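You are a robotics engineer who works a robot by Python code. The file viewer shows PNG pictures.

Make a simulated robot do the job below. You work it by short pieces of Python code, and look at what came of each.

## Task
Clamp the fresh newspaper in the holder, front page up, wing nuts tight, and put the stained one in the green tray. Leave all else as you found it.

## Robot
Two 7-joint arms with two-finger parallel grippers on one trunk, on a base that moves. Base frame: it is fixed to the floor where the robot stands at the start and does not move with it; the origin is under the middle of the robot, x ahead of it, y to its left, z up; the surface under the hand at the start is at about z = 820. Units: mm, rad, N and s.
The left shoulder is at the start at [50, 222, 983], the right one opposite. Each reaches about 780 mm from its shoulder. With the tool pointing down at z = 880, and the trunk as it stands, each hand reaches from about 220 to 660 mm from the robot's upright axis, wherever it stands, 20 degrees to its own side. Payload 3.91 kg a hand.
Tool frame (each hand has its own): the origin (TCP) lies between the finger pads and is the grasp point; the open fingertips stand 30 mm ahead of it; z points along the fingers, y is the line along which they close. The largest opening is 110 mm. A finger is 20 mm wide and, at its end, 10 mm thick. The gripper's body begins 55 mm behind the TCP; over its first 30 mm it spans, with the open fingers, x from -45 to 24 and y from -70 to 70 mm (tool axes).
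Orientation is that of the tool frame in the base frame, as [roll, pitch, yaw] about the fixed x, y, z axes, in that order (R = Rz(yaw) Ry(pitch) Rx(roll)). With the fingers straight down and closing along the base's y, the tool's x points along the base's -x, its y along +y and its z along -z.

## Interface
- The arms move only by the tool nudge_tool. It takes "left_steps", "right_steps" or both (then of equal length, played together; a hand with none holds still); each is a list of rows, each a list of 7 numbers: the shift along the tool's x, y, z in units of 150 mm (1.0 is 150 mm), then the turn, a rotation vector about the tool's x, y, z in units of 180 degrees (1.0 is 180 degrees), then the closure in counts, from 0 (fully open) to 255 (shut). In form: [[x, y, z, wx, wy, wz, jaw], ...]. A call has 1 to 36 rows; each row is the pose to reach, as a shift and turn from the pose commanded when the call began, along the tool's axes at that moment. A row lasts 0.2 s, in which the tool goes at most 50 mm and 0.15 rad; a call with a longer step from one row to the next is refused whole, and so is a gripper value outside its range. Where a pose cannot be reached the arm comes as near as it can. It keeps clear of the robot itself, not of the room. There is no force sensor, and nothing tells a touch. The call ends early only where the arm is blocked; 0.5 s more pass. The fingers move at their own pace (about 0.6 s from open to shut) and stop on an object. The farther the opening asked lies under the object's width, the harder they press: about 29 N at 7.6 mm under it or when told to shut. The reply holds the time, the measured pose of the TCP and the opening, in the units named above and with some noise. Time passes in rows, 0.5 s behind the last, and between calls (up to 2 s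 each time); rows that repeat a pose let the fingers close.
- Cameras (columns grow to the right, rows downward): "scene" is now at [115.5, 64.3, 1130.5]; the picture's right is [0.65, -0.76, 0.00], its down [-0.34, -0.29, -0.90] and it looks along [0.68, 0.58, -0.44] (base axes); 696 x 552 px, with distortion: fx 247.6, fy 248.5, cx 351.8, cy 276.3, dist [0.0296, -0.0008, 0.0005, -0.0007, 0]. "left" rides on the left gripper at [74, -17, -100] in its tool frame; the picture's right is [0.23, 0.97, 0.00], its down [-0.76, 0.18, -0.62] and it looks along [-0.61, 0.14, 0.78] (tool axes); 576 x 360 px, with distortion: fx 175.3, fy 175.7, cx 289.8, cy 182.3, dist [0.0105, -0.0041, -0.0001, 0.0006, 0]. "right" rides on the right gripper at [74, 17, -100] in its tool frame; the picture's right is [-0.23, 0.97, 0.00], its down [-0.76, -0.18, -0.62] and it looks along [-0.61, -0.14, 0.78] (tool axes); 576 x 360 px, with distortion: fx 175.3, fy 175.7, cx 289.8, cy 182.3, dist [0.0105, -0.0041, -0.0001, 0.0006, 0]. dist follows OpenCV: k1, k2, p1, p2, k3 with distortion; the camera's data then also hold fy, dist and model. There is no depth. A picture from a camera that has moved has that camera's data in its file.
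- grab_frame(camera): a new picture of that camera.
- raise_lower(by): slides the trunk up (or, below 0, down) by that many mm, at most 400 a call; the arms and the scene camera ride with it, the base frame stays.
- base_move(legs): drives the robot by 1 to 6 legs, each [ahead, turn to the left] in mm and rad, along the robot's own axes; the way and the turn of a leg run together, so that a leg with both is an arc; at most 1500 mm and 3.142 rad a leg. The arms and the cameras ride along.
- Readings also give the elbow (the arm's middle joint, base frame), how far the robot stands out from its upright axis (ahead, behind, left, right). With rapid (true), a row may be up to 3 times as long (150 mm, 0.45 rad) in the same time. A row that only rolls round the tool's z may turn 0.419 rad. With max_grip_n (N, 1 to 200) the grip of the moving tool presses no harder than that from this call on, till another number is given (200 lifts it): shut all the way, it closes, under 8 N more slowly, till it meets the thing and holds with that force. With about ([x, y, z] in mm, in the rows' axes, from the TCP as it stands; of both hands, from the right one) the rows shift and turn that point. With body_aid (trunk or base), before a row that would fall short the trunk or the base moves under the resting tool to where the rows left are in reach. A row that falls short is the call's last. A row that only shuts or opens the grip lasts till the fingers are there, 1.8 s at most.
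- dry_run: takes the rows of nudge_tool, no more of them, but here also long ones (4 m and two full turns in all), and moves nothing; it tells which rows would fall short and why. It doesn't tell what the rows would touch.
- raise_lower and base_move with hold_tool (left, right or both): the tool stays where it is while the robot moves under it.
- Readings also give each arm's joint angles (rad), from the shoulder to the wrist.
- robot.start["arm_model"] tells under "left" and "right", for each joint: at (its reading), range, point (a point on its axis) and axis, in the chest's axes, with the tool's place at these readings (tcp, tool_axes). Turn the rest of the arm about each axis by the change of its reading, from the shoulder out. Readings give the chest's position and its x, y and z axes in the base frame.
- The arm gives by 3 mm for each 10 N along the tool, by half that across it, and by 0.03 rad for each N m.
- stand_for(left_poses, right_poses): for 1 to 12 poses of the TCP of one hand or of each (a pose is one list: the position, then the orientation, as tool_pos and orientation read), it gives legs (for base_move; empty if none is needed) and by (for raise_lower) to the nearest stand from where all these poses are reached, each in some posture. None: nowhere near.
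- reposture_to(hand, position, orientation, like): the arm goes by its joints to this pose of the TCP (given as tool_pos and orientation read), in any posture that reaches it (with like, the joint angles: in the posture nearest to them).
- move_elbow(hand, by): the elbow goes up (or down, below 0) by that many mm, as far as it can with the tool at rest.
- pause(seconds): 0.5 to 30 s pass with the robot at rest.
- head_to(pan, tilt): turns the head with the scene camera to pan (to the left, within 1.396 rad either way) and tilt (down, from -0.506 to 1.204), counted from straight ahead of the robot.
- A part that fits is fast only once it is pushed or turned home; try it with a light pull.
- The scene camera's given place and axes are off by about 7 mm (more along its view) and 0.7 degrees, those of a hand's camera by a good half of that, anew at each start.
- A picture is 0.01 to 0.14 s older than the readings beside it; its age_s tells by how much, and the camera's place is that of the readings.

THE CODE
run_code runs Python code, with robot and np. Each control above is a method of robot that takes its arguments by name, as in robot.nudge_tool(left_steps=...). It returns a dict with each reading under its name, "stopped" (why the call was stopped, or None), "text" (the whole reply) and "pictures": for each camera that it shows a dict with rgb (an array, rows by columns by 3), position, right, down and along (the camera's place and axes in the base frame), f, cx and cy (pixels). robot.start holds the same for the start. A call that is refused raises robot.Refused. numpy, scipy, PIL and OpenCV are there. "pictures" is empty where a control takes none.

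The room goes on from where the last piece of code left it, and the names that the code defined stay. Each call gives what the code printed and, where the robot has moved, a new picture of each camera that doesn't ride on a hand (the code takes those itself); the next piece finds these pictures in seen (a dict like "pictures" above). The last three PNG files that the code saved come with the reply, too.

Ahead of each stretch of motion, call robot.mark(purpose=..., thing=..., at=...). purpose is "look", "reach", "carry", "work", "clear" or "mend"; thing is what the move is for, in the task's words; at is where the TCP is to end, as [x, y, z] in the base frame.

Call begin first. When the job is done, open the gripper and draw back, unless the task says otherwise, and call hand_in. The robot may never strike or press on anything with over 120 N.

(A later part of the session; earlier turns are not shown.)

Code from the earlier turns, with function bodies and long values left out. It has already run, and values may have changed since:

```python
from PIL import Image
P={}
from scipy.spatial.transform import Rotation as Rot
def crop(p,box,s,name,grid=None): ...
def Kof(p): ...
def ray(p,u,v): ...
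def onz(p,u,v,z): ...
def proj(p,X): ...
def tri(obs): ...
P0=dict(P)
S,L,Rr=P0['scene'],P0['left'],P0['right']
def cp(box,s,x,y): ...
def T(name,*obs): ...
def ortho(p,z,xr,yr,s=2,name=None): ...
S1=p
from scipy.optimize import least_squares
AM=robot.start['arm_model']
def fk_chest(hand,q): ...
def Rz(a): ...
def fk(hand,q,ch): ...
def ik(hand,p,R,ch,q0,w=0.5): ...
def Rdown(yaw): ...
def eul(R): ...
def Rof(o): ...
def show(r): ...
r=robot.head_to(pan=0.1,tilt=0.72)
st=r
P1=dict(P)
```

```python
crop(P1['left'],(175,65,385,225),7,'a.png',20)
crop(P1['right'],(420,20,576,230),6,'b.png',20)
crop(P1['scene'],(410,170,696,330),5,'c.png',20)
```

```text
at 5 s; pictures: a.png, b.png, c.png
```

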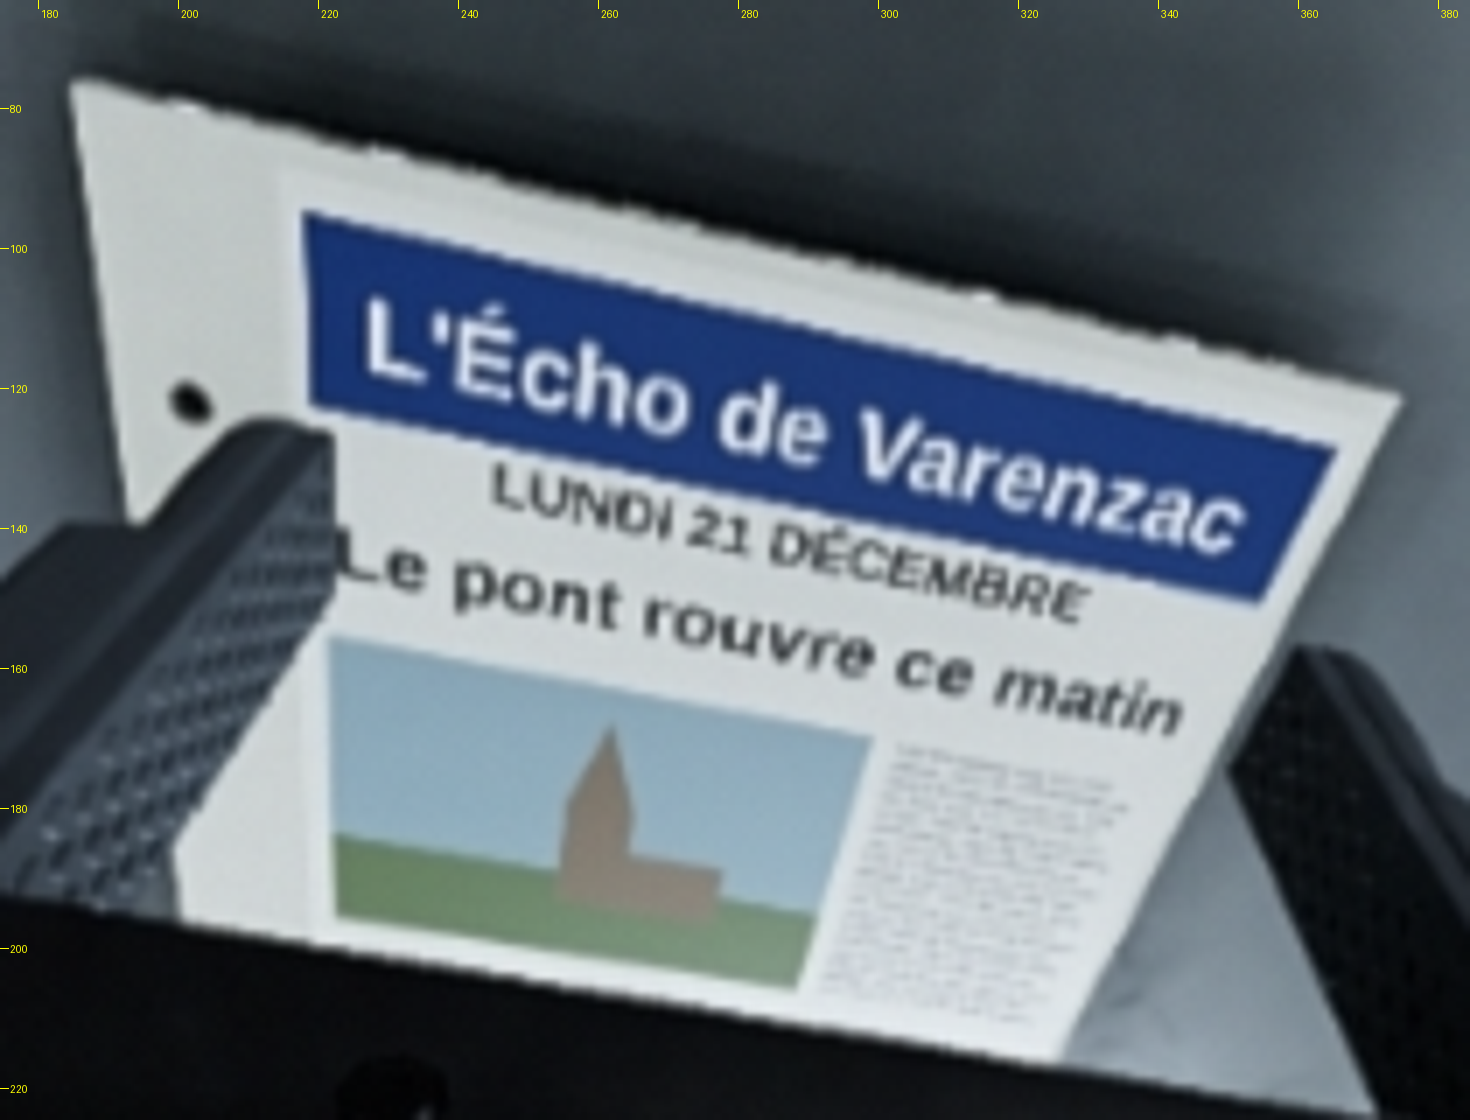

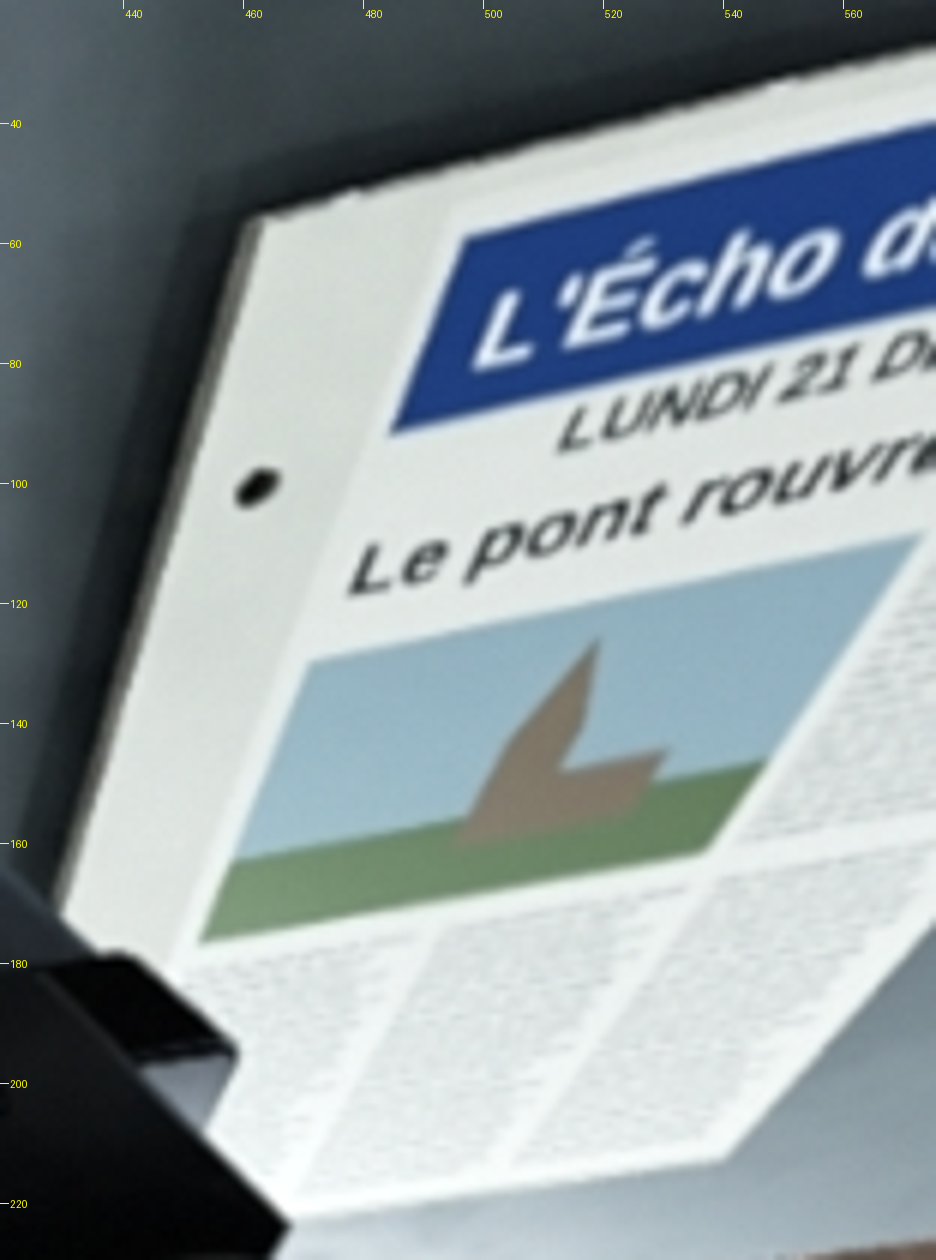

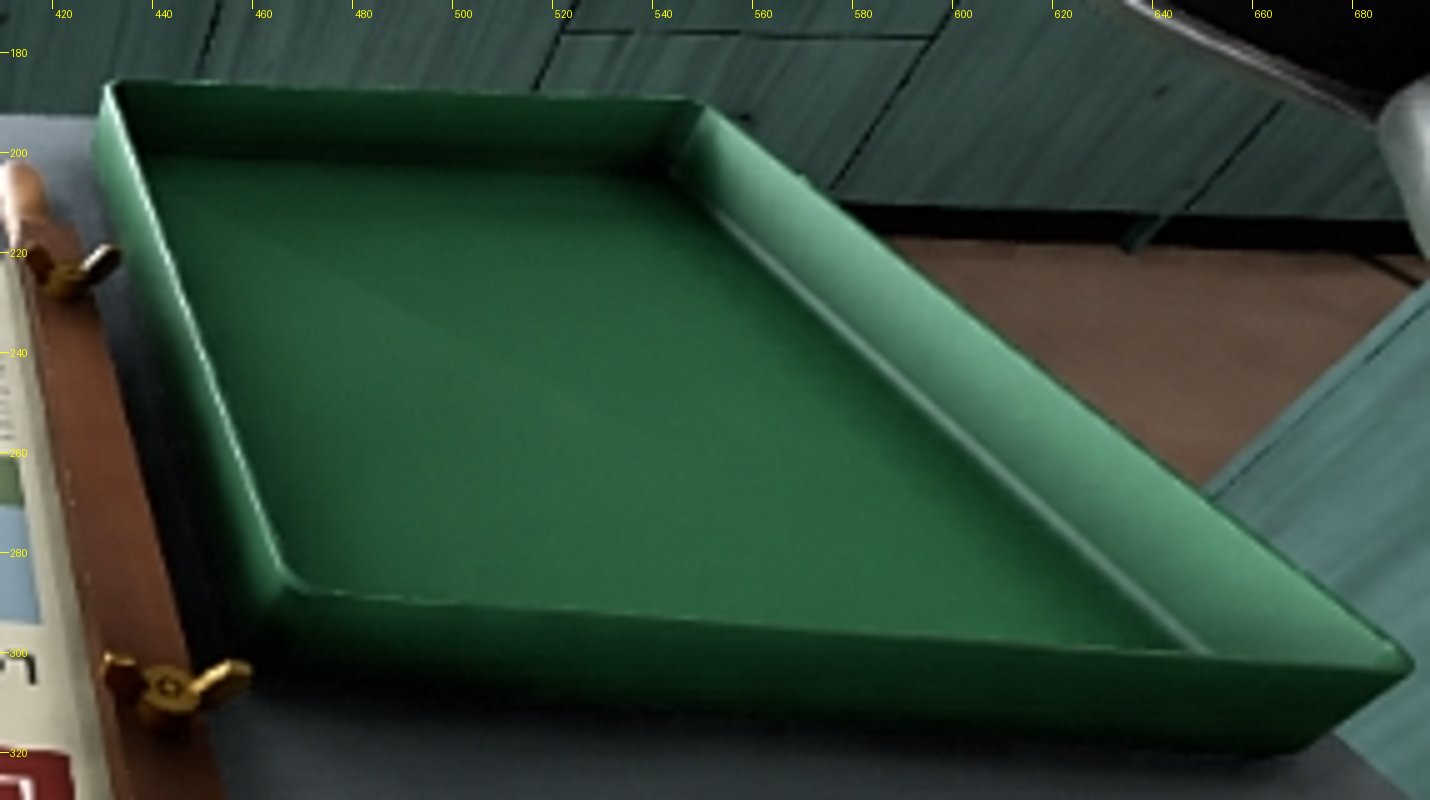

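```python
VIEWS={}  # name -> (cam, picture)
OBS=[]    # (view, feature, u, v)
def addview(n,cam,p): VIEWS[n]=(cam,p)
def addobs(view,box,s,**feats):
    for k,(x,y) in feats.items():
        OBS.append((view,k,*cp(box,s,x,y)))
for n,c,p in [('S0','scene',S),('L0','left',L),('R0','right',Rr),('S0b','scene',S1),('S1','scene',P1['scene']),('L1','left',P1['left']),('R1','right',P1['right'])]: addview(n,c,p)
addobs('S0',(260,220),8,fh1=(787,458),fh2=(1032,247),b1=(665,490),b2=(715,447),b3=(195,370),b4=(255,335),fcl=(160,373),ffs=(1103,217))
addobs('S0',(390,240),5,ocl=(72,437),r1=(700,620),r2=(691,550),r3=(98,428),r4=(123,381),och=(543,415),os1=(672,466),os2=(325,371),og1=(661,352),og2=(352,278),ofl=(245,138),tb1=(762,650),tb2=(866,680))
addobs('L0',(240,160),7,fh1=(253,304),b1=(338,192),b2=(338,294),fcl=(1178,174),fcs=(187,146),b3=(1131,210))
addobs('L0',(0,80),6,ocl=(948,305),r1=(138,343),r2=(260,468),r3=(928,358),os1=(408,618),och=(572,645))
addobs('R0',(456,100),7,fh1=(451,449),fh2=(253,968),b1=(640,265),b2=(583,397),fs1=(521,556),fg1=(427,772),fch=(833,492))
addobs('R0',(230,120),7,ocl=(1184,102),r1=(362,464),r2=(418,549),tb2=(202,482))
addobs('S0b',(190,130),5,r1=(655,540),r2=(643,494),r3=(104,616),r4=(118,562),och=(516,429),os1=(617,429),os2=(323,465),og1=(590,341),ocl=(82,641),ofl=(175,260),tb2=(753,533))
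addobs('S0b',(0,150),7,fh1=(826,529),fh2=(1074,204),b1=(665,625),b2=(719,546),fch=(538,462),fs1=(789,455),fg1=(893,329),fg2=(428,364),ffs=(1160,153))
addobs('S1',(260,205),8,r1=(1337,1095),r2=(1311,928),r3=(168,997),r4=(226,840),och=(1046,667),os1=(1268,718),os2=(648,676),og1=(1229,450),og2=(694,416),ocl=(104,1052),ofl=(484,100))
addobs('S1',(35,180),6,b1=(840,576),b2=(918,492),b3=(130,526),b4=(247,448),fh1=(1001,489),fh2=(1305,143),fs1=(1008,393),fs2=(627,368),fg1=(1135,256),fg2=(797,234),fch=(828,362),fcl=(62,552),ffl=(838,63),fcs=(952,614))
addobs('S1',(400,280),9,n1=(394,247),tb1=(370,647),tb2=(552,657),hook=(579,952),w1l=(300,193),w1r=(520,208),bb2=(540,803),bb1=(328,795))
addobs('S1',(390,190),14,n2=(478,488))
addobs('R1',(80,0),8,n1=(533,960),tb2=(200,527),tb1=(345,478),hook=(153,299),w1r=(412,1006),w1l=(610,942),bb2=(245,440),bb1=(392,383))
addobs('R1',(130,0),6,r1=(134,459),r2=(245,637),r3=(1080,143),r4=(1110,377),och=(556,832),os1=(386,839),os2=(846,718),og2=(937,1012),ocl=(1110,42))
addobs('R1',(420,20),6,fh1=(258,487),b1=(466,237),b2=(388,437),fs1=(309,662),fs2=(925,532),fg1=(198,944),fg2=(707,853),fch=(600,635),ffl=(725,1160),fcs=(264,218))
addobs('L1',(175,65),7,fh1=(191,402),b1=(303,210),b2=(310,405),b3=(1339,448),b4=(1261,605),fs1=(328,635),fs2=(875,738),fg1=(337,915),fg2=(797,990),fch=(612,722),fcl=(1403,398),fcs=(70,80))
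MOUNT={c:np.zeros(6) for c in ['scene','left','right']}
def corr(p,m,dv=None):
    R=np.array([p['right'],p['down'],p['along']],float).T
    U,_,Vt=np.linalg.svd(R);R=U@Vt
    pos=np.array(p['position'],float)+R@m[:3]
    R=R@Rot.from_rotvec(m[3:]).as_matrix()
    if dv is not None:
        pos=pos+dv[:3];R=Rot.from_rotvec(dv[3:]).as_matrix()@R
    q=dict(p);q['position']=pos;q['right']=R[:,0];q['down']=R[:,1];q['along']=R[:,2]
    return q
def projf(p,X):
    X=np.atleast_2d(X);R=np.array([p['right'],p['down'],p['along']])
    Xc=(X-p['position'])@R.T
    x=Xc[:,0]/Xc[:,2];y=Xc[:,1]/Xc[:,2];r2=x*x+y*y
    k1,k2,p1,p2,k3=p['dist'];f=1+k1*r2+k2*r2*r2+k3*r2**3
    return np.c_[p['f']*(x*f+2*p1*x*y+p2*(r2+2*x*x))+p['cx'],p['fy']*(y*f+p1*(r2+2*y*y)+2*p2*x*y)+p['cy']]
FIXED={}  # feature -> (xyz, sigma)
def BA(verbose=True,extra=None):
    global PTS,DV
    from collections import Counter
    cnt=Counter(o[1] for o in OBS)
    feats=[f for f in cnt if cnt[f]>=2 or f in FIXED]
    vs=list(VIEWS);cams=list(MOUNT)
    X0=[]
    for f in feats:
        X0.append(FIXED[f][0] if f in FIXED else tri([(corr(VIEWS[v][1],MOUNT[VIEWS[v][0]]),u,w) for v,ff,u,w in OBS if ff==f])[0])
    x0=np.r_[np.concatenate([MOUNT[c] for c in cams]),np.zeros(6*len(vs)),np.ravel(X0)]
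    byv={v:[(feats.index(o[1]),o[2],o[3]) for o in OBS if o[0]==v and o[1] in feats] for v in vs}
    sm={'scene':np.array([4,4,7,.008,.008,.008]),'left':np.array([2.5,2.5,4,.005,.005,.005]),'right':np.array([2.5,2.5,4,.005,.005,.005])}
    sv=np.array([.8,.8,.8,.0015,.0015,.0015])
    def un(x):
        return {c:x[6*i:6*i+6] for i,c in enumerate(cams)},x[18:18+6*len(vs)].reshape(-1,6),x[18+6*len(vs):].reshape(-1,3)
    def f(x):
        M,D,X=un(x);res=[]
        for i,v in enumerate(vs):
            if not byv[v]: continue
            a=np.array(byv[v]);c,p=VIEWS[v]
            res.append(((projf(corr(p,M[c],D[i]),X[a[:,0].astype(int)])-a[:,1:])/0.4).ravel())
        res+= [M[c]/sm[c] for c in cams]+[(D/sv).ravel()]
        for k,(xyz,sg) in FIXED.items():
            if k in feats: res.append((X[feats.index(k)]-xyz)/sg)
        if extra: res.append(extra(M,dict(zip(feats,X))))
        return np.concatenate(res)
    s=least_squares(f,x0,loss='soft_l1',x_scale='jac')
    M,D,X=un(s.x)
    for c in cams: MOUNT[c]=M[c].copy()
    PTS=dict(zip(feats,X));DV=dict(zip(vs,D))
    if verbose:
        for c in cams: print(c,M[c][:3],np.degrees(M[c][3:]))
        for i,v in enumerate(vs):
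            if not byv[v]: continue
            a=np.array(byv[v]);c,p=VIEWS[v]
            e=np.linalg.norm(projf(corr(p,M[c],D[i]),X[a[:,0].astype(int)])-a[:,1:],axis=1)
            print(v,'rms',round(np.sqrt((e**2).mean()),2),D[i][:3],[(feats[int(a[j,0])],round(e[j],1)) for j in range(len(e)) if e[j]>1])
def cview(v): return corr(VIEWS[v][1],MOUNT[VIEWS[v][0]],DV.get(v))
BA()
TH=0.2
def tf(X,th=None): return Rz(-(TH if th is None else th))@np.array(X)
for k,X in PTS.items(): print(k,X,tf(X))
```

```text
scene [ 1.44  2.47 -7.03] [-0.51 -0.11 -0.53]
left [-0.3   0.17  3.12] [ 0.11 -0.28 -0.25]
right [ 0.91  0.73 -1.07] [ 0.12 -0.07  0.26]
S0 rms 0.38 [ 0.08 -0.01 -0.08] []
L0 rms 0.51 [ 0.28 -0.35 -0.04] [('ocl', np.float64(1.4))]
R0 rms 0.22 [-0.1  -0.01 -0.17] []
S0b rms 0.43 [ 0.01 -0.    0.02] []
S1 rms 0.36 [-0.14 -0.04  0.05] [('w1l', np.float64(1.4))]
L1 rms 0.18 [-0.26  0.28 -0.02] []
R1 rms 0.38 [0.13 0.12 0.26] [('w1l', np.float64(1.6))]
fh1 [551.68 414.99 844.18] [623.13 297.11 844.18]
fh2 [763.43 460.19 845.48] [839.63 299.35 845.48]
b1 [509.44 428.27 844.09] [584.37 318.52 844.09]
b2 [542.86 435.53 844.48] [618.57 319.   844.48]
b3 [469.3  615.49 844.1 ] [582.22 509.98 844.1 ]
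b4 [501.87 622.47 844.88] [615.53 510.35 844.88]
fcl [457.07 619.61 844.21] [571.05 516.45 844.21]
ffs [836.47 470.7  835.67] [913.31 295.14 835.67]
ocl [460.74 227.57 834.67] [496.77 131.5  834.67]
r1 [513.28  36.01 835.81] [510.2  -66.68 835.81]
r2 [547.12  42.9  835.  ] [544.74 -66.65 835.  ]
r3 [472.84 222.73 836.34] [507.67 124.35 836.34]
r4 [506.1  230.05 835.87] [541.72 124.92 835.87]
och [594.24  98.58 836.44] [601.98 -21.44 836.44]
os1 [594.51  55.89 835.75] [593.77 -63.34 835.75]
os2 [568.8  172.44 835.62] [591.72  56.   835.62]
og1 [672.25  73.13 837.85] [673.37 -61.89 837.85]
og2 [649.62 189.92 836.33] [674.41  57.08 836.33]
ofl [768.72 292.67 836.26] [811.54 134.11 836.26]
tb1 [495.52  21.26 847.83] [489.86 -77.61 847.83]
tb2 [500.22  -1.13 848.97] [ 490.02 -100.49  848.97]
fcs [505.81 390.51 843.55] [573.31 282.24 843.55]
fs1 [590.47 447.93 844.39] [667.69 321.7  844.39]
fg1 [670.89 465.76 844.69] [750.05 323.2  844.69]
fch [586.18 509.68 844.59] [675.75 383.06 844.59]
fg2 [645.95 582.02 844.66] [748.71 442.09 844.66]
fs2 [565.52 564.88 843.94] [666.48 441.27 843.94]
ffl [772.58 695.84 840.15] [895.42 528.48 840.15]
n1 [555.26  22.97 861.18] [548.76 -87.81 861.18]
hook [475.25 -10.75 825.03] [ 463.64 -104.95  825.03]
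w1l [553.08  39.33 867.6 ] [549.87 -71.33 867.6 ]
w1r [558.83   8.34 870.44] [ 549.35 -102.85  870.44]
bb2 [491.43  -4.79 829.69] [ 480.68 -102.33  829.69]
bb1 [485.26  20.58 828.89] [479.68 -76.24 828.89]
at 5 s; pictures: none, as the robot has not moved
```

```python
from PIL import ImageDraw
def overlay(p,box,s,name,pts=None,lines=None,grid=20,gamma=1.0):
    a=p['rgb']
    if gamma!=1: a=(255*(a/255.)**gamma).astype(np.uint8)
    crop(a,box,s,name,grid)
    im=Image.open(name).convert('RGB');d=ImageDraw.Draw(im)
    def m(X):
        uv=projf(p,np.array(X,float));return [((u-box[0]+.5)*s,(v-box[1]+.5)*s) for u,v in uv]
    for X in (pts if pts is not None else []):
        (x,y),=m([X]);d.line([(x-6,y),(x+6,y)],fill=(255,0,0));d.line([(x,y-6),(x,y+6)],fill=(255,0,0))
    for ln in (lines or []): d.line(m(ln),fill=(0,255,255))
    im.save(name)
def tool_of(r,h): return np.array(r[h+'_tool_pos'],float),Rof(r[h+'_orientation'])
def fingerlines(p0,R,w):
    out=[]
    for sg in (1,-1):
        out.append([p0+R@np.array(c) for c in [(10,sg*w/2,-30),(10,sg*w/2,30),(-10,sg*w/2,30),(-10,sg*w/2,-30)]])
        out.append([p0+R@np.array(c) for c in [(10,sg*w/2,30),(10,sg*(w/2+10),30),(10,sg*(w/2+10),0)]])
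    return out
for h,n in (('left','a.png'),('right','b.png')):
    p=corr(P1[h],MOUNT[h]);p0,R=tool_of(st,h)
    print(h,R.T@(P1[h]['position']-p0))
    overlay(p,(170,110,410,230),6,n,lines=fingerlines(p0,R,110),gamma=0.6)
p=cview('S1')
ls=fingerlines(*tool_of(st,'right'),110)+fingerlines(*tool_of(st,'left'),110)
overlay(p,(200,80,420,250),6,'c.png',lines=ls,gamma=0.6)
n2=onz(p,*cp((390,190),14,478,488),861.2);print('n2',n2,tf(n2))
for k,xy in dict(wl=(370,420),wr=(590,408)).items(): print(k,tf(onz(p,*cp((390,190),14,*xy),870)))
for k,xy in dict(tbfl=(338,338),tbfr=(490,345)).items(): print(k,tf(onz(p,*cp((390,190),14,*xy),848.3)))
print('handle end',tf(onz(p,*cp((390,190),14,320,168),834)))
for z in (855,860,865):
  print(z,[tf(onz(p,*cp((410,170),5,*xy),z)) for xy in [(112,82),(700,100),(290,590),(1412,665)]])
print('tray bottom',[tf(onz(p,*cp((410,170),5,*xy),820)) for xy in [(1300,750),(700,722),(95,150)]])
print('tray floor',[tf(onz(p,*cp((410,170),5,*xy),823)) for xy in [(660,178),(1190,650),(145,165)]])
print('table edge',[tf(onz(p,*xy,820)) for xy in [(0,412),(300,440),(695,485)]])
```

```text
left [ 73.43 -17.53 -99.89]
right [  74.4    18.97 -102.21]
n2 [763.28  68.41 861.2 ] [761.66 -84.6  861.2 ]
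wl [762.95 -68.3  870.  ]
wr [769.76 -98.99 870.  ]
tbfl [828.98 -72.63 848.3 ]
tbfr [829.31 -96.03 848.3 ]
handle end [920.76 -78.81 834.  ]
855 [array([ 971.86, -128.49,  855.  ]), array([ 976.73, -412.21,  855.  ]), array([ 596.39, -131.12,  855.  ]), array([ 601.52, -417.12,  855.  ])]
860 [array([ 958.98, -125.75,  860.  ]), array([ 963.75, -403.87,  860.  ]), array([ 590.92, -128.33,  860.  ]), array([ 595.95, -408.68,  860.  ])]
865 [array([ 946.1 , -123.01,  865.  ]), array([ 950.78, -395.53,  865.  ]), array([ 585.45, -125.53,  865.  ]), array([ 590.38, -400.24,  865.  ])]
tray bottom [array([ 600.73, -417.45,  820.  ]), array([ 591.05, -256.82,  820.  ]), array([ 968.33, -126.94,  820.  ])]
tray floor [array([ 957.33, -401.48,  823.  ]), array([ 636.16, -412.86,  823.  ]), array([ 946.37, -149.  ,  823.  ])]
table edge [array([389.5 , 383.81, 820.  ]), array([391.85,  68.51, 820.  ]), array([ 402.42, -285.87,  820.  ])]
at 5 s; pictures: a.png, b.png, c.png
```

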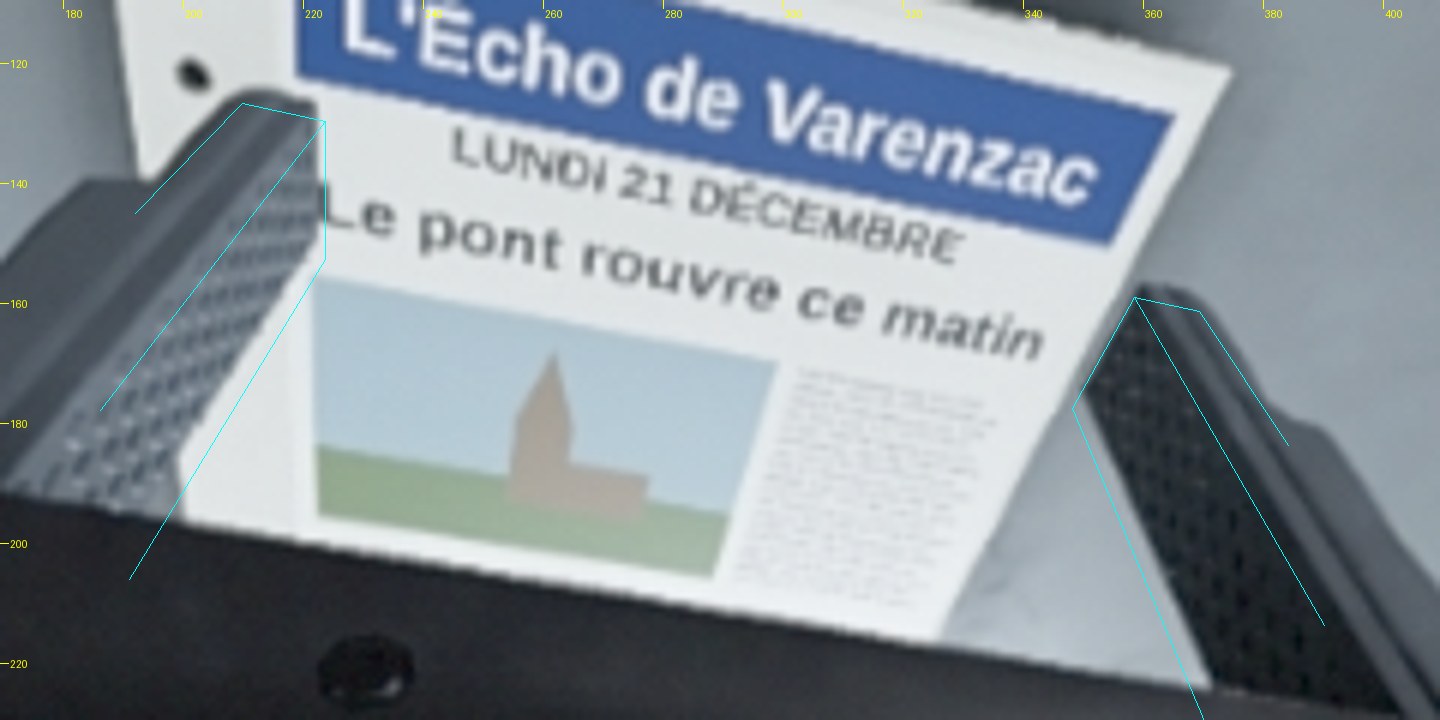

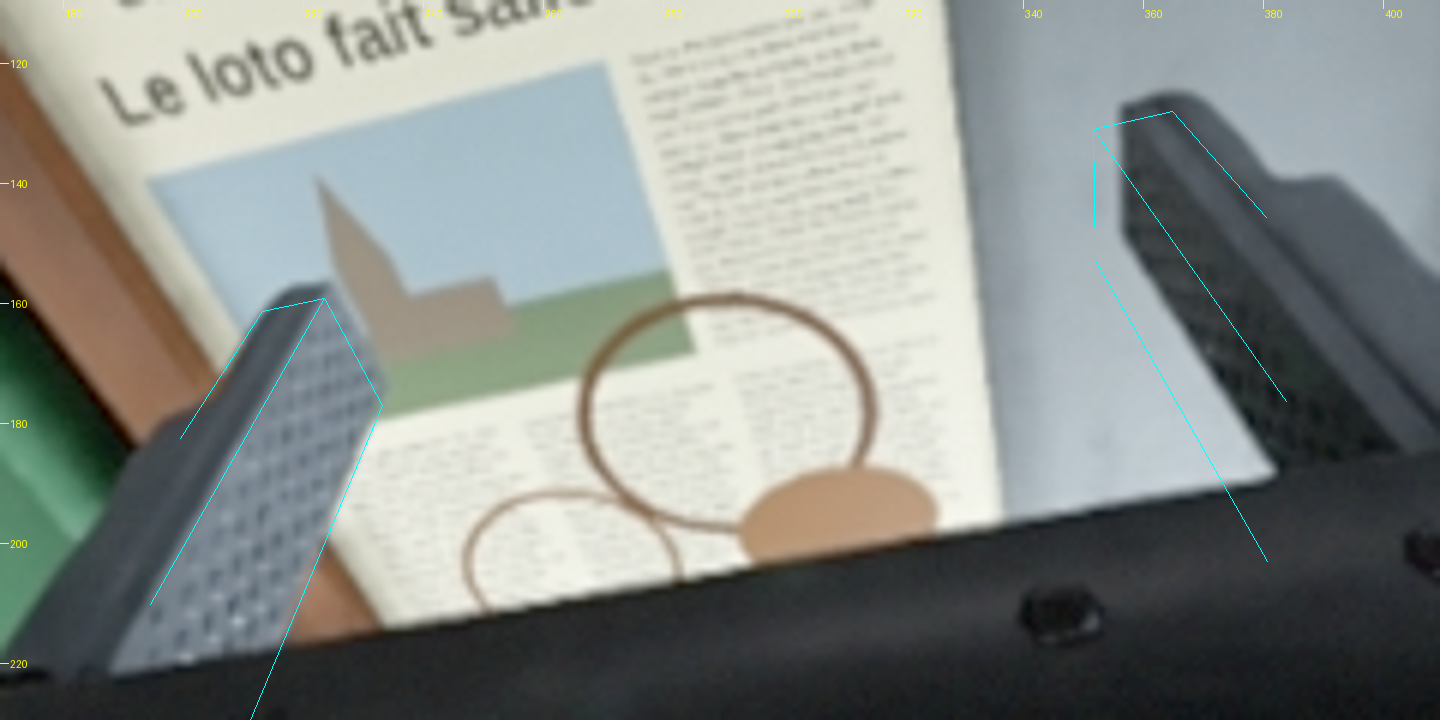

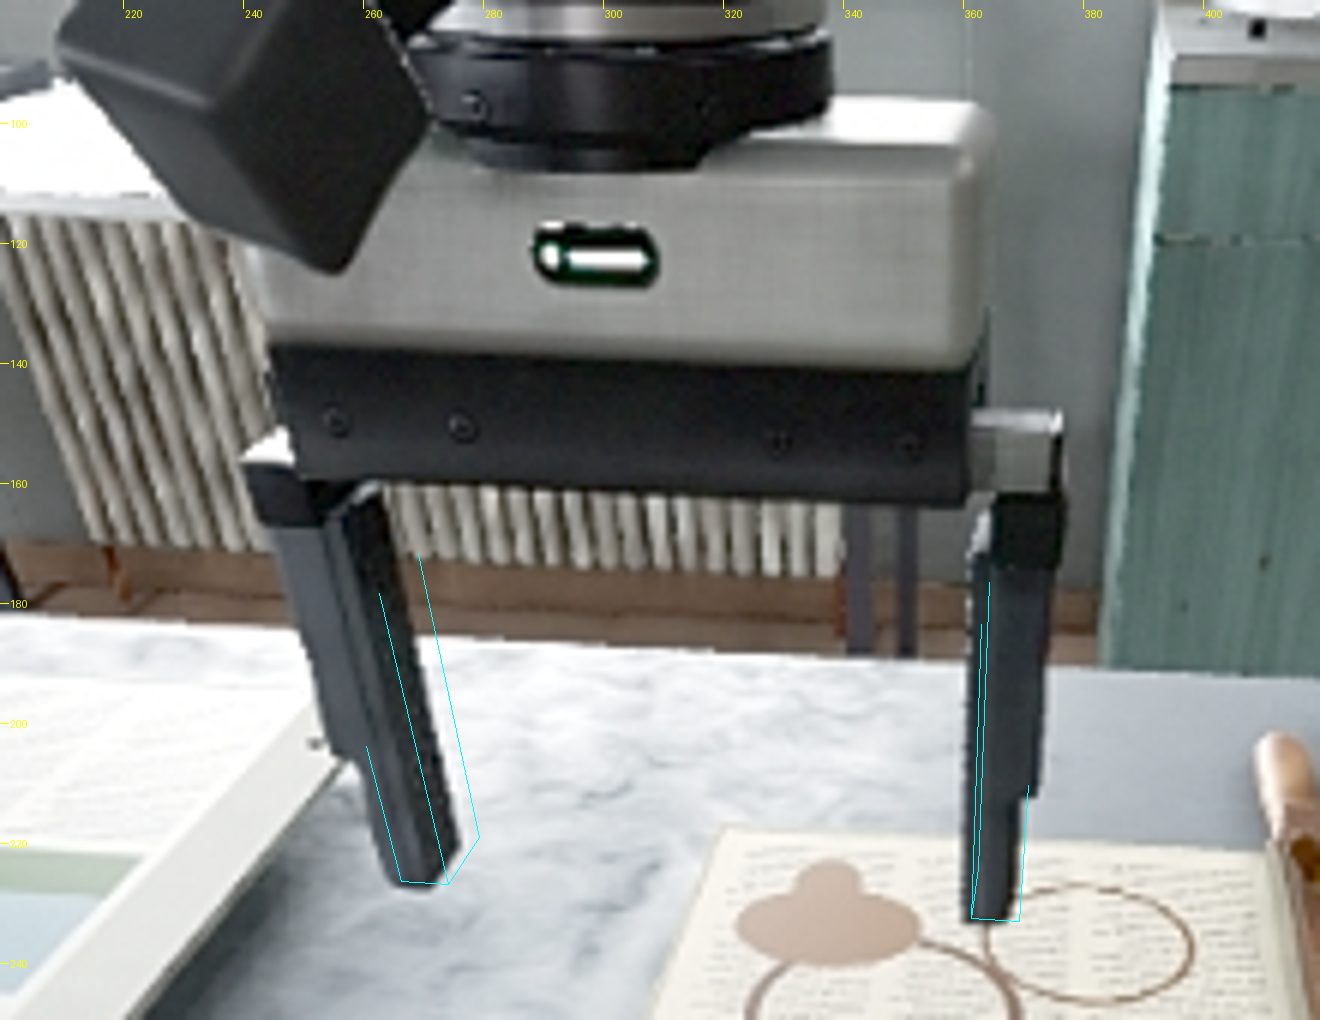

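```python
for i in range(3):
    r=robot.grab_frame(camera='right');print(r.keys() if i==0 else '',r.get('right_tool_pos'),r['pictures']['right']['position'])
# nominal mounts in tool frame
def nominal(h):
    sg=1 if h=='right' else -1
    Rs=[];
    for pic,rd in ((P0[h],robot.start),(P1[h],st)):
        p0,R=tool_of(rd,h)
        Rs.append(Rot.from_matrix(R.T@np.array([pic['right'],pic['down'],pic['along']]).T))
    Rm=Rot.concatenate(Rs).mean().as_matrix()
    return Rm
Rm_r=nominal('right');Rm_l=nominal('left');print(np.round(Rm_r,4).tolist(),np.round(Rm_l,4).tolist())
def mk(sg):
    al=np.array([-0.6075,-0.1415*sg,0.7817]);al/=np.linalg.norm(al)
    ri=np.array([-0.2268*sg,0.974,0]);ri-=al*(ri@al);ri/=np.linalg.norm(ri)
    return np.array([ri,np.cross(al,ri),al]).T
NOM={'right':(np.array([74,17.2,-100.]),mk(1)),'left':(np.array([74,-17.2,-100.]),mk(-1))}
def toolcam(h,m=None):
    t,R=NOM[h];p=dict(P0[h]);p.update(position=t,right=R[:,0],down=R[:,1],along=R[:,2])
    return corr(p,MOUNT[h] if m is None else m)
def tool_from_pic(h,pic):
    t,Rm=NOM[h];Rc=np.array([pic['right'],pic['down'],pic['along']]).T
    R=Rot.from_matrix(Rc@Rm.T).as_matrix();return np.array(pic['position'])-R@t,R
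for h in NOM: print(h,tool_from_pic(h,P1[h])[0],st[h+'_tool_pos'])
FOBS=[]
for h,l in dict(left=[(10,-55,316,103),(-10,-55,318,238),(10,55,1143,284),(-10,55,1082,392)],right=[(10,-55,328,283),(-10,-55,387,385),(10,55,1121,104),(-10,55,1122,233)]).items():
    for x,y,a,b in l: FOBS.append((h,np.array([x,y,30.]),np.array(cp((170,110),6,a,b))))
def extra(M,X):
    return np.concatenate([(projf(toolcam(h,M[h]),Xt)[0]-uv)/0.6 for h,Xt,uv in FOBS])
BA(extra=extra)
print(extra(MOUNT,None).reshape(-1,2)*0.6)
for k in ['n1','fh1','fh2','r1','tb1','tb2','bb1','bb2','hook']: print(k,tf(PTS[k]))
```

```text
dict_keys(['stopped', 'text', 'taken', 'pictures']) None [ 487.2  200.9 1077.8]
 None [ 487.2  200.9 1077.8]
 None [ 487.2  200.9 1077.8]
[[-0.2275, -0.7617, -0.6066], [0.9738, -0.1774, -0.1425], [0.0009, -0.6231, 0.7821]] [[0.2259, -0.7616, -0.6074], [0.9742, 0.1772, 0.1401], [0.0009, -0.6234, 0.7819]]
right [563.02 198.6  977.71] [563.9, 197.0, 975.6]
left [496.41 518.18 974.85] [495.8, 518.5, 975.0]
scene [ 2.42  1.05 -5.89] [-0.55  0.02 -0.53]
left [-0.48  2.07  6.16] [ 0.04 -0.45 -0.26]
right [0.73 3.43 0.87] [ 0.1  -0.17  0.28]
S0 rms 0.38 [-0.1  -0.31 -0.29] []
L0 rms 0.51 [-0.04 -0.16  0.2 ] [('ocl', np.float64(1.4))]
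R0 rms 0.22 [-0.41  0.18 -0.26] []
S0b rms 0.43 [0.03 0.24 0.17] []
S1 rms 0.36 [ 0.29 -0.08  0.04] [('w1l', np.float64(1.4))]
L1 rms 0.17 [-0.1   0.02  0.12] []
R1 rms 0.38 [0.31 0.11 0.  ] [('w1l', np.float64(1.6))]
[[ 0.26 -0.51]
 [ 0.17  0.75]
 [-0.07 -0.54]
 [-0.48  0.63]
 [-0.07 -0.69]
 [ 0.06  0.8 ]
 [ 0.05 -0.33]
 [-0.09  1.14]]
n1 [552.02 -90.09 860.35]
fh1 [627.19 296.36 842.85]
fh2 [844.32 298.12 844.2 ]
r1 [513.34 -68.82 834.81]
tb1 [492.86 -79.73 846.97]
tb2 [ 492.99 -102.73  848.15]
bb1 [482.63 -78.42 827.87]
bb2 [ 483.59 -104.64  828.71]
hook [ 466.46 -107.26  824.03]
at 5 s; pictures: none, as the robot has not moved
```

```python
from scipy.spatial.transform import Slerp
from scipy.interpolate import PchipInterpolator
def W(u,v,z): return Rz(TH)@np.array([u,v,z],float)
def Rt(yaw_deg): return Rdown(TH+np.radians(yaw_deg))
CMD={}
def sync(h,n=1):
    # commanded pose := measured (from readings + picture pose)
    p0,R=tool_of(st,h);CMD[h]=[p0,R]
JAW={'left':0,'right':0}
def jaw_of(w): return float(np.clip(255*(1-w/110.),0,255))
def rows_of(h,poses):
    p0,R0=CMD[h];rows=[];prev=np.zeros(3)
    for p,R,j in poses:
        rv=Rot.from_matrix(R0.T@R).as_rotvec();a=np.linalg.norm(rv)
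        if a>1e-6:
            c=[rv,rv*(a-2*np.pi)/a,rv*(a+2*np.pi)/a]
            rv=min(c,key=lambda x:np.linalg.norm(x-prev))
        prev=rv
        rows.append([*map(float,R0.T@(p-p0)/150),*map(float,rv/np.pi),float(j)])
    return rows
def ease(n):
    t=np.arange(1,n+1)/n
    # trapezoid-like profile
    a=min(0.25,2.0/n);vm=1/(1-a)
    return np.where(t<a,vm*t*t/(2*a),np.where(t>1-a,1-vm*(1-t)**2/(2*a),vm*(t-a/2)))
def dry(**kw):
    r=robot.dry_run(**{h+'_steps':rows_of(h,v) for h,v in kw.items()});print(r['text']);return r
def go(quiet=False,opts={},**kw):
    global st
    r=robot.nudge_tool(**{h+'_steps':rows_of(h,v) for h,v in kw.items()},**opts)
    st=r
    for h,v in kw.items():
        CMD[h]=[np.array(v[-1][0]),np.array(v[-1][1])];JAW[h]=v[-1][2]
    if r['stopped'] or not quiet:
        print('t',r['time'],'stopped',r['stopped'])
        if r['stopped']: print(r['text'])
        for h in kw: rep(h)
    return r
def rep(h):
    p,R=tool_of(st,h)
    print(' ',h,'uvz',tf(p),'err',tf(p-CMD[h][0]),'roterr',np.degrees(tf(Rot.from_matrix(R@CMD[h][1].T).as_rotvec())),'w',st[h+'_gripper_width'],'q',st[h+'_joint angles'])
for h in ('left','right'):
    p1,R1=tool_from_pic(h,P1[h]);p2,R2=tool_of(st,h)
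    CMD[h]=[(p1+p2)/2,Rdown(0.2)]
    print(tf(CMD[h][0]))
def seg(p0,p1,y0,y1,j0,j1,n,zarc=0):
    s=ease(n)
    return [(p0+(p1-p0)*t+np.array([0,0,zarc*4*t*(1-t)]),Rt(y0+(y1-y0)*t),j0+(j1-j0)*t) for t in s]
pl=seg(CMD['left'][0],W(551,-89,930),0,-90,0,jaw_of(45),20)
dry(left=pl)
pr=seg(CMD['right'][0],W(765,-86,930),0,-270,0,jaw_of(45),20)
dry(right=pr)
dry(left=pl,right=pr);
```

```text
[589.19 409.45 974.92]
[591.53  81.92 976.66]
left hand would fall short: row 11, 12, 13, 14, 15, 16, 17, 18, 19, 20 (row 11: the arm would meet the other arm; short by 23.0 mm and 0.07 rad; the last pose is in reach with the trunk moved by 200.0 mm; with body_aid the robot looks for a place from which the rows are in reach)
every row is in reach
left hand would fall short: row 13, 14, 15, 16, 17, 18, 19, 20 (row 13: joint 2 at its end (1 is at the shoulder); short by 22.0 mm and 0.052 rad; the last pose is in reach with the trunk moved by 200.0 mm; with body_aid the robot looks for a place from which the rows are in reach)
at 5 s; pictures: scene
```

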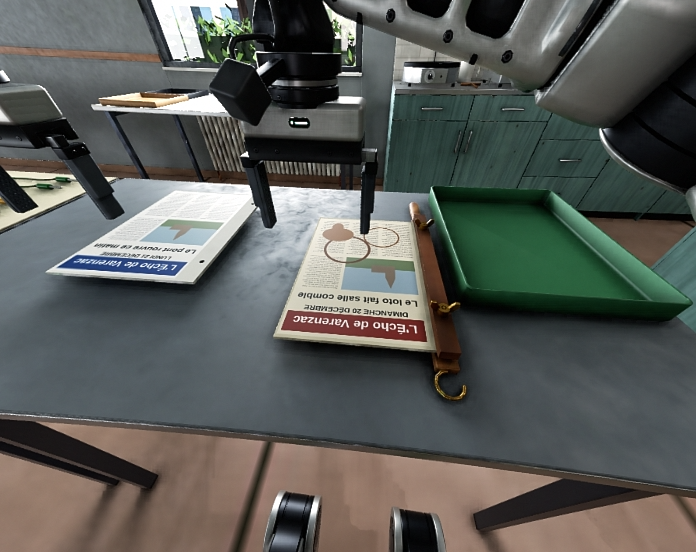

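```python
def chest(r): return (np.array(r['chest position'],float),np.array(r['chest axes'],float).T)
ch=chest(st)
def margin(h,q):
    rg=np.array(AM[h]['range']);return np.minimum(q-rg[:,0],rg[:,1]-q)
def multi(h,p,R,ch,n=60,seed=0):
    rng=np.random.default_rng(seed);rg=np.array(AM[h]['range']);out=[]
    for i in range(n):
        q,e=ik(h,p,R,ch,rng.uniform(rg[:,0],rg[:,1]),w=0.05)
        if e<0.5 and all(np.abs(q-o).max()>0.3 for o in out): out.append(q)
    return sorted(out,key=lambda q:-margin(h,q).min())
for yaw in (0,):
    for q in multi('left',W(551,-89,881),Rt(yaw),ch): print(yaw,q,round(margin('left',q).min(),2),tf(fk('left',q,ch)[2][3]))
print('right')
for q in multi('right',W(765,-86,881),Rt(-180),ch): print(q,round(margin('right',q).min(),2),tf(fk('right',q,ch)[2][3]))
```

```text
0 [ 1.89 -0.02 -1.62  1.55  1.89 -1.53  1.56] 0.38 [ 528.23  198.71 1077.09]
0 [ 2.03 -0.04 -1.76  1.55 -1.1   1.4  -1.64] 0.37 [ 513.93  194.4  1111.54]
0 [ 1.72 -0.03 -1.44  1.55 -1.42  1.7  -1.54] 0.31 [ 539.38  196.59 1030.58]
0 [ 2.29 -0.12 -2.03  1.55  2.38 -1.17  1.33] 0.28 [ 471.87  170.04 1170.85]
0 [ 2.5  -0.25 -2.24  1.55 -0.41  1.03 -2.05] 0.15 [ 426.67  135.24 1203.63]
0 [ 1.43 -0.11 -1.14  1.55  1.41 -2.01  1.6 ] 0.0 [538.34 173.76 952.15]
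right
[ 1.85  0.19 -1.83  0.92  1.91 -1.58 -2.45] 0.42 [ 531.95 -255.9  1060.65]
[ 1.85  0.19 -1.82  0.92 -1.23  1.59  0.7 ] 0.42 [ 532.05 -255.99 1060.26]
[ 1.71  0.2  -1.5   0.92 -1.53  1.73  0.72] 0.28 [ 538.84 -259.18 1024.78]
[ 1.7   0.2  -1.48  0.92  1.6  -1.74 -2.42] 0.27 [ 539.2  -259.   1022.34]
[ 1.44  0.09 -0.87  0.92  1.01 -2.01 -2.49] 0.0 [ 543.04 -232.54  958.99]
[ 1.44  0.09 -0.87  0.92 -2.13  2.01  0.65] 0.0 [ 543.04 -232.5   958.97]
[ 2.12 -0.01 -2.57  0.92 -0.49  1.32  0.47] 0.0 [ 508.09 -205.63 1125.52]
at 5 s; pictures: none, as the robot has not moved
```

```python
robot.mark(purpose="reach",thing="far wing nut",at=list(W(765,-86,925)))
pr=seg(CMD['right'][0],W(765,-86,925),0,-270,0,jaw_of(42),15)
try:
    go(right=pr)
except robot.Refused as e:
    print('refused',e)
def snap(name,cams=('scene','left','right')):
    out={}
    for c in cams:
        p=robot.grab_frame(camera=c)['pictures'][c]
        out[c]=p;addview(c[0].upper()+name,c,p)
    return out
P2=snap('2',('scene','right'))
crop(P2['right'],(0,0,576,360),2,'a.png',50)
```

```text
refused row 2 steps farther than a row can; nothing moved
at 5 s; pictures: scene, a.png
```

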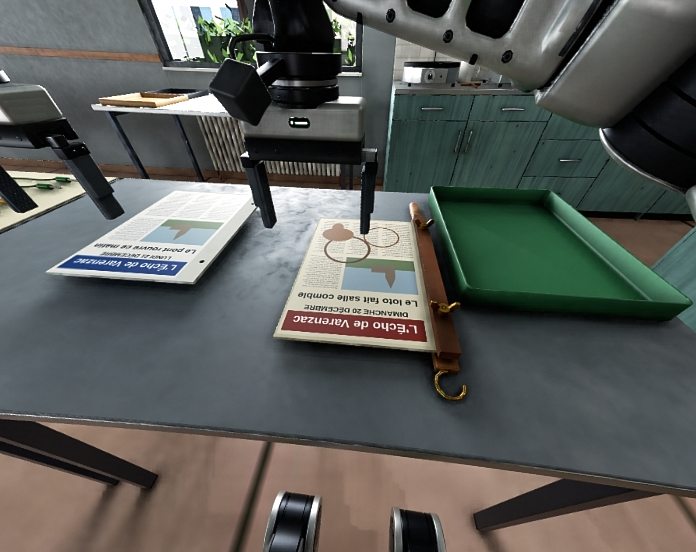

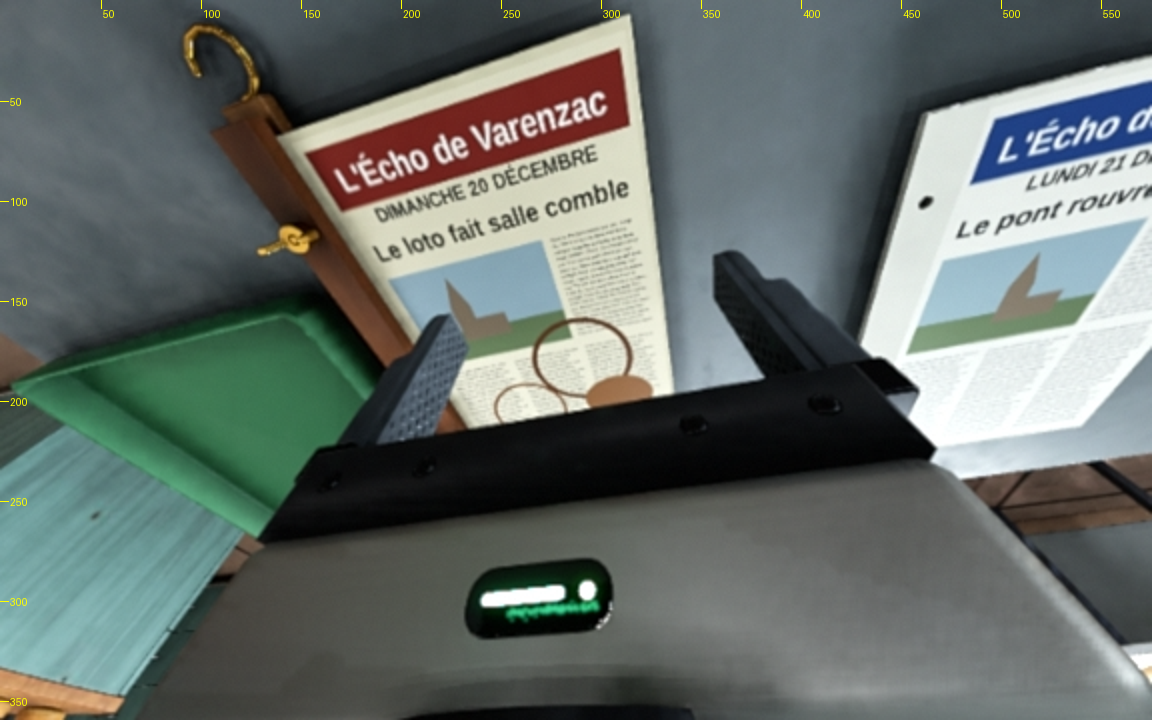

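```python
pr=seg(CMD['right'][0],W(765,-86,925),0,-270,0,jaw_of(42),35)
go(right=pr)
P2=snap('2',('scene','right'))
crop(P2['right'],(0,0,576,360),2,'a.png',50)
crop(P2['right'],(220,100,360,220),8,'b.png',10)
```

```text
t 12.6 stopped None
  right uvz [766.08 -85.5  924.5 ] err [ 1.08  0.5  -0.5 ] roterr [ 0.11  0.38 -0.01] w 42.0 q [1.993, 0.122, -2.018, 0.819, -1.0, 1.595, 2.18]
at 13 s; pictures: scene, a.png, b.png
```

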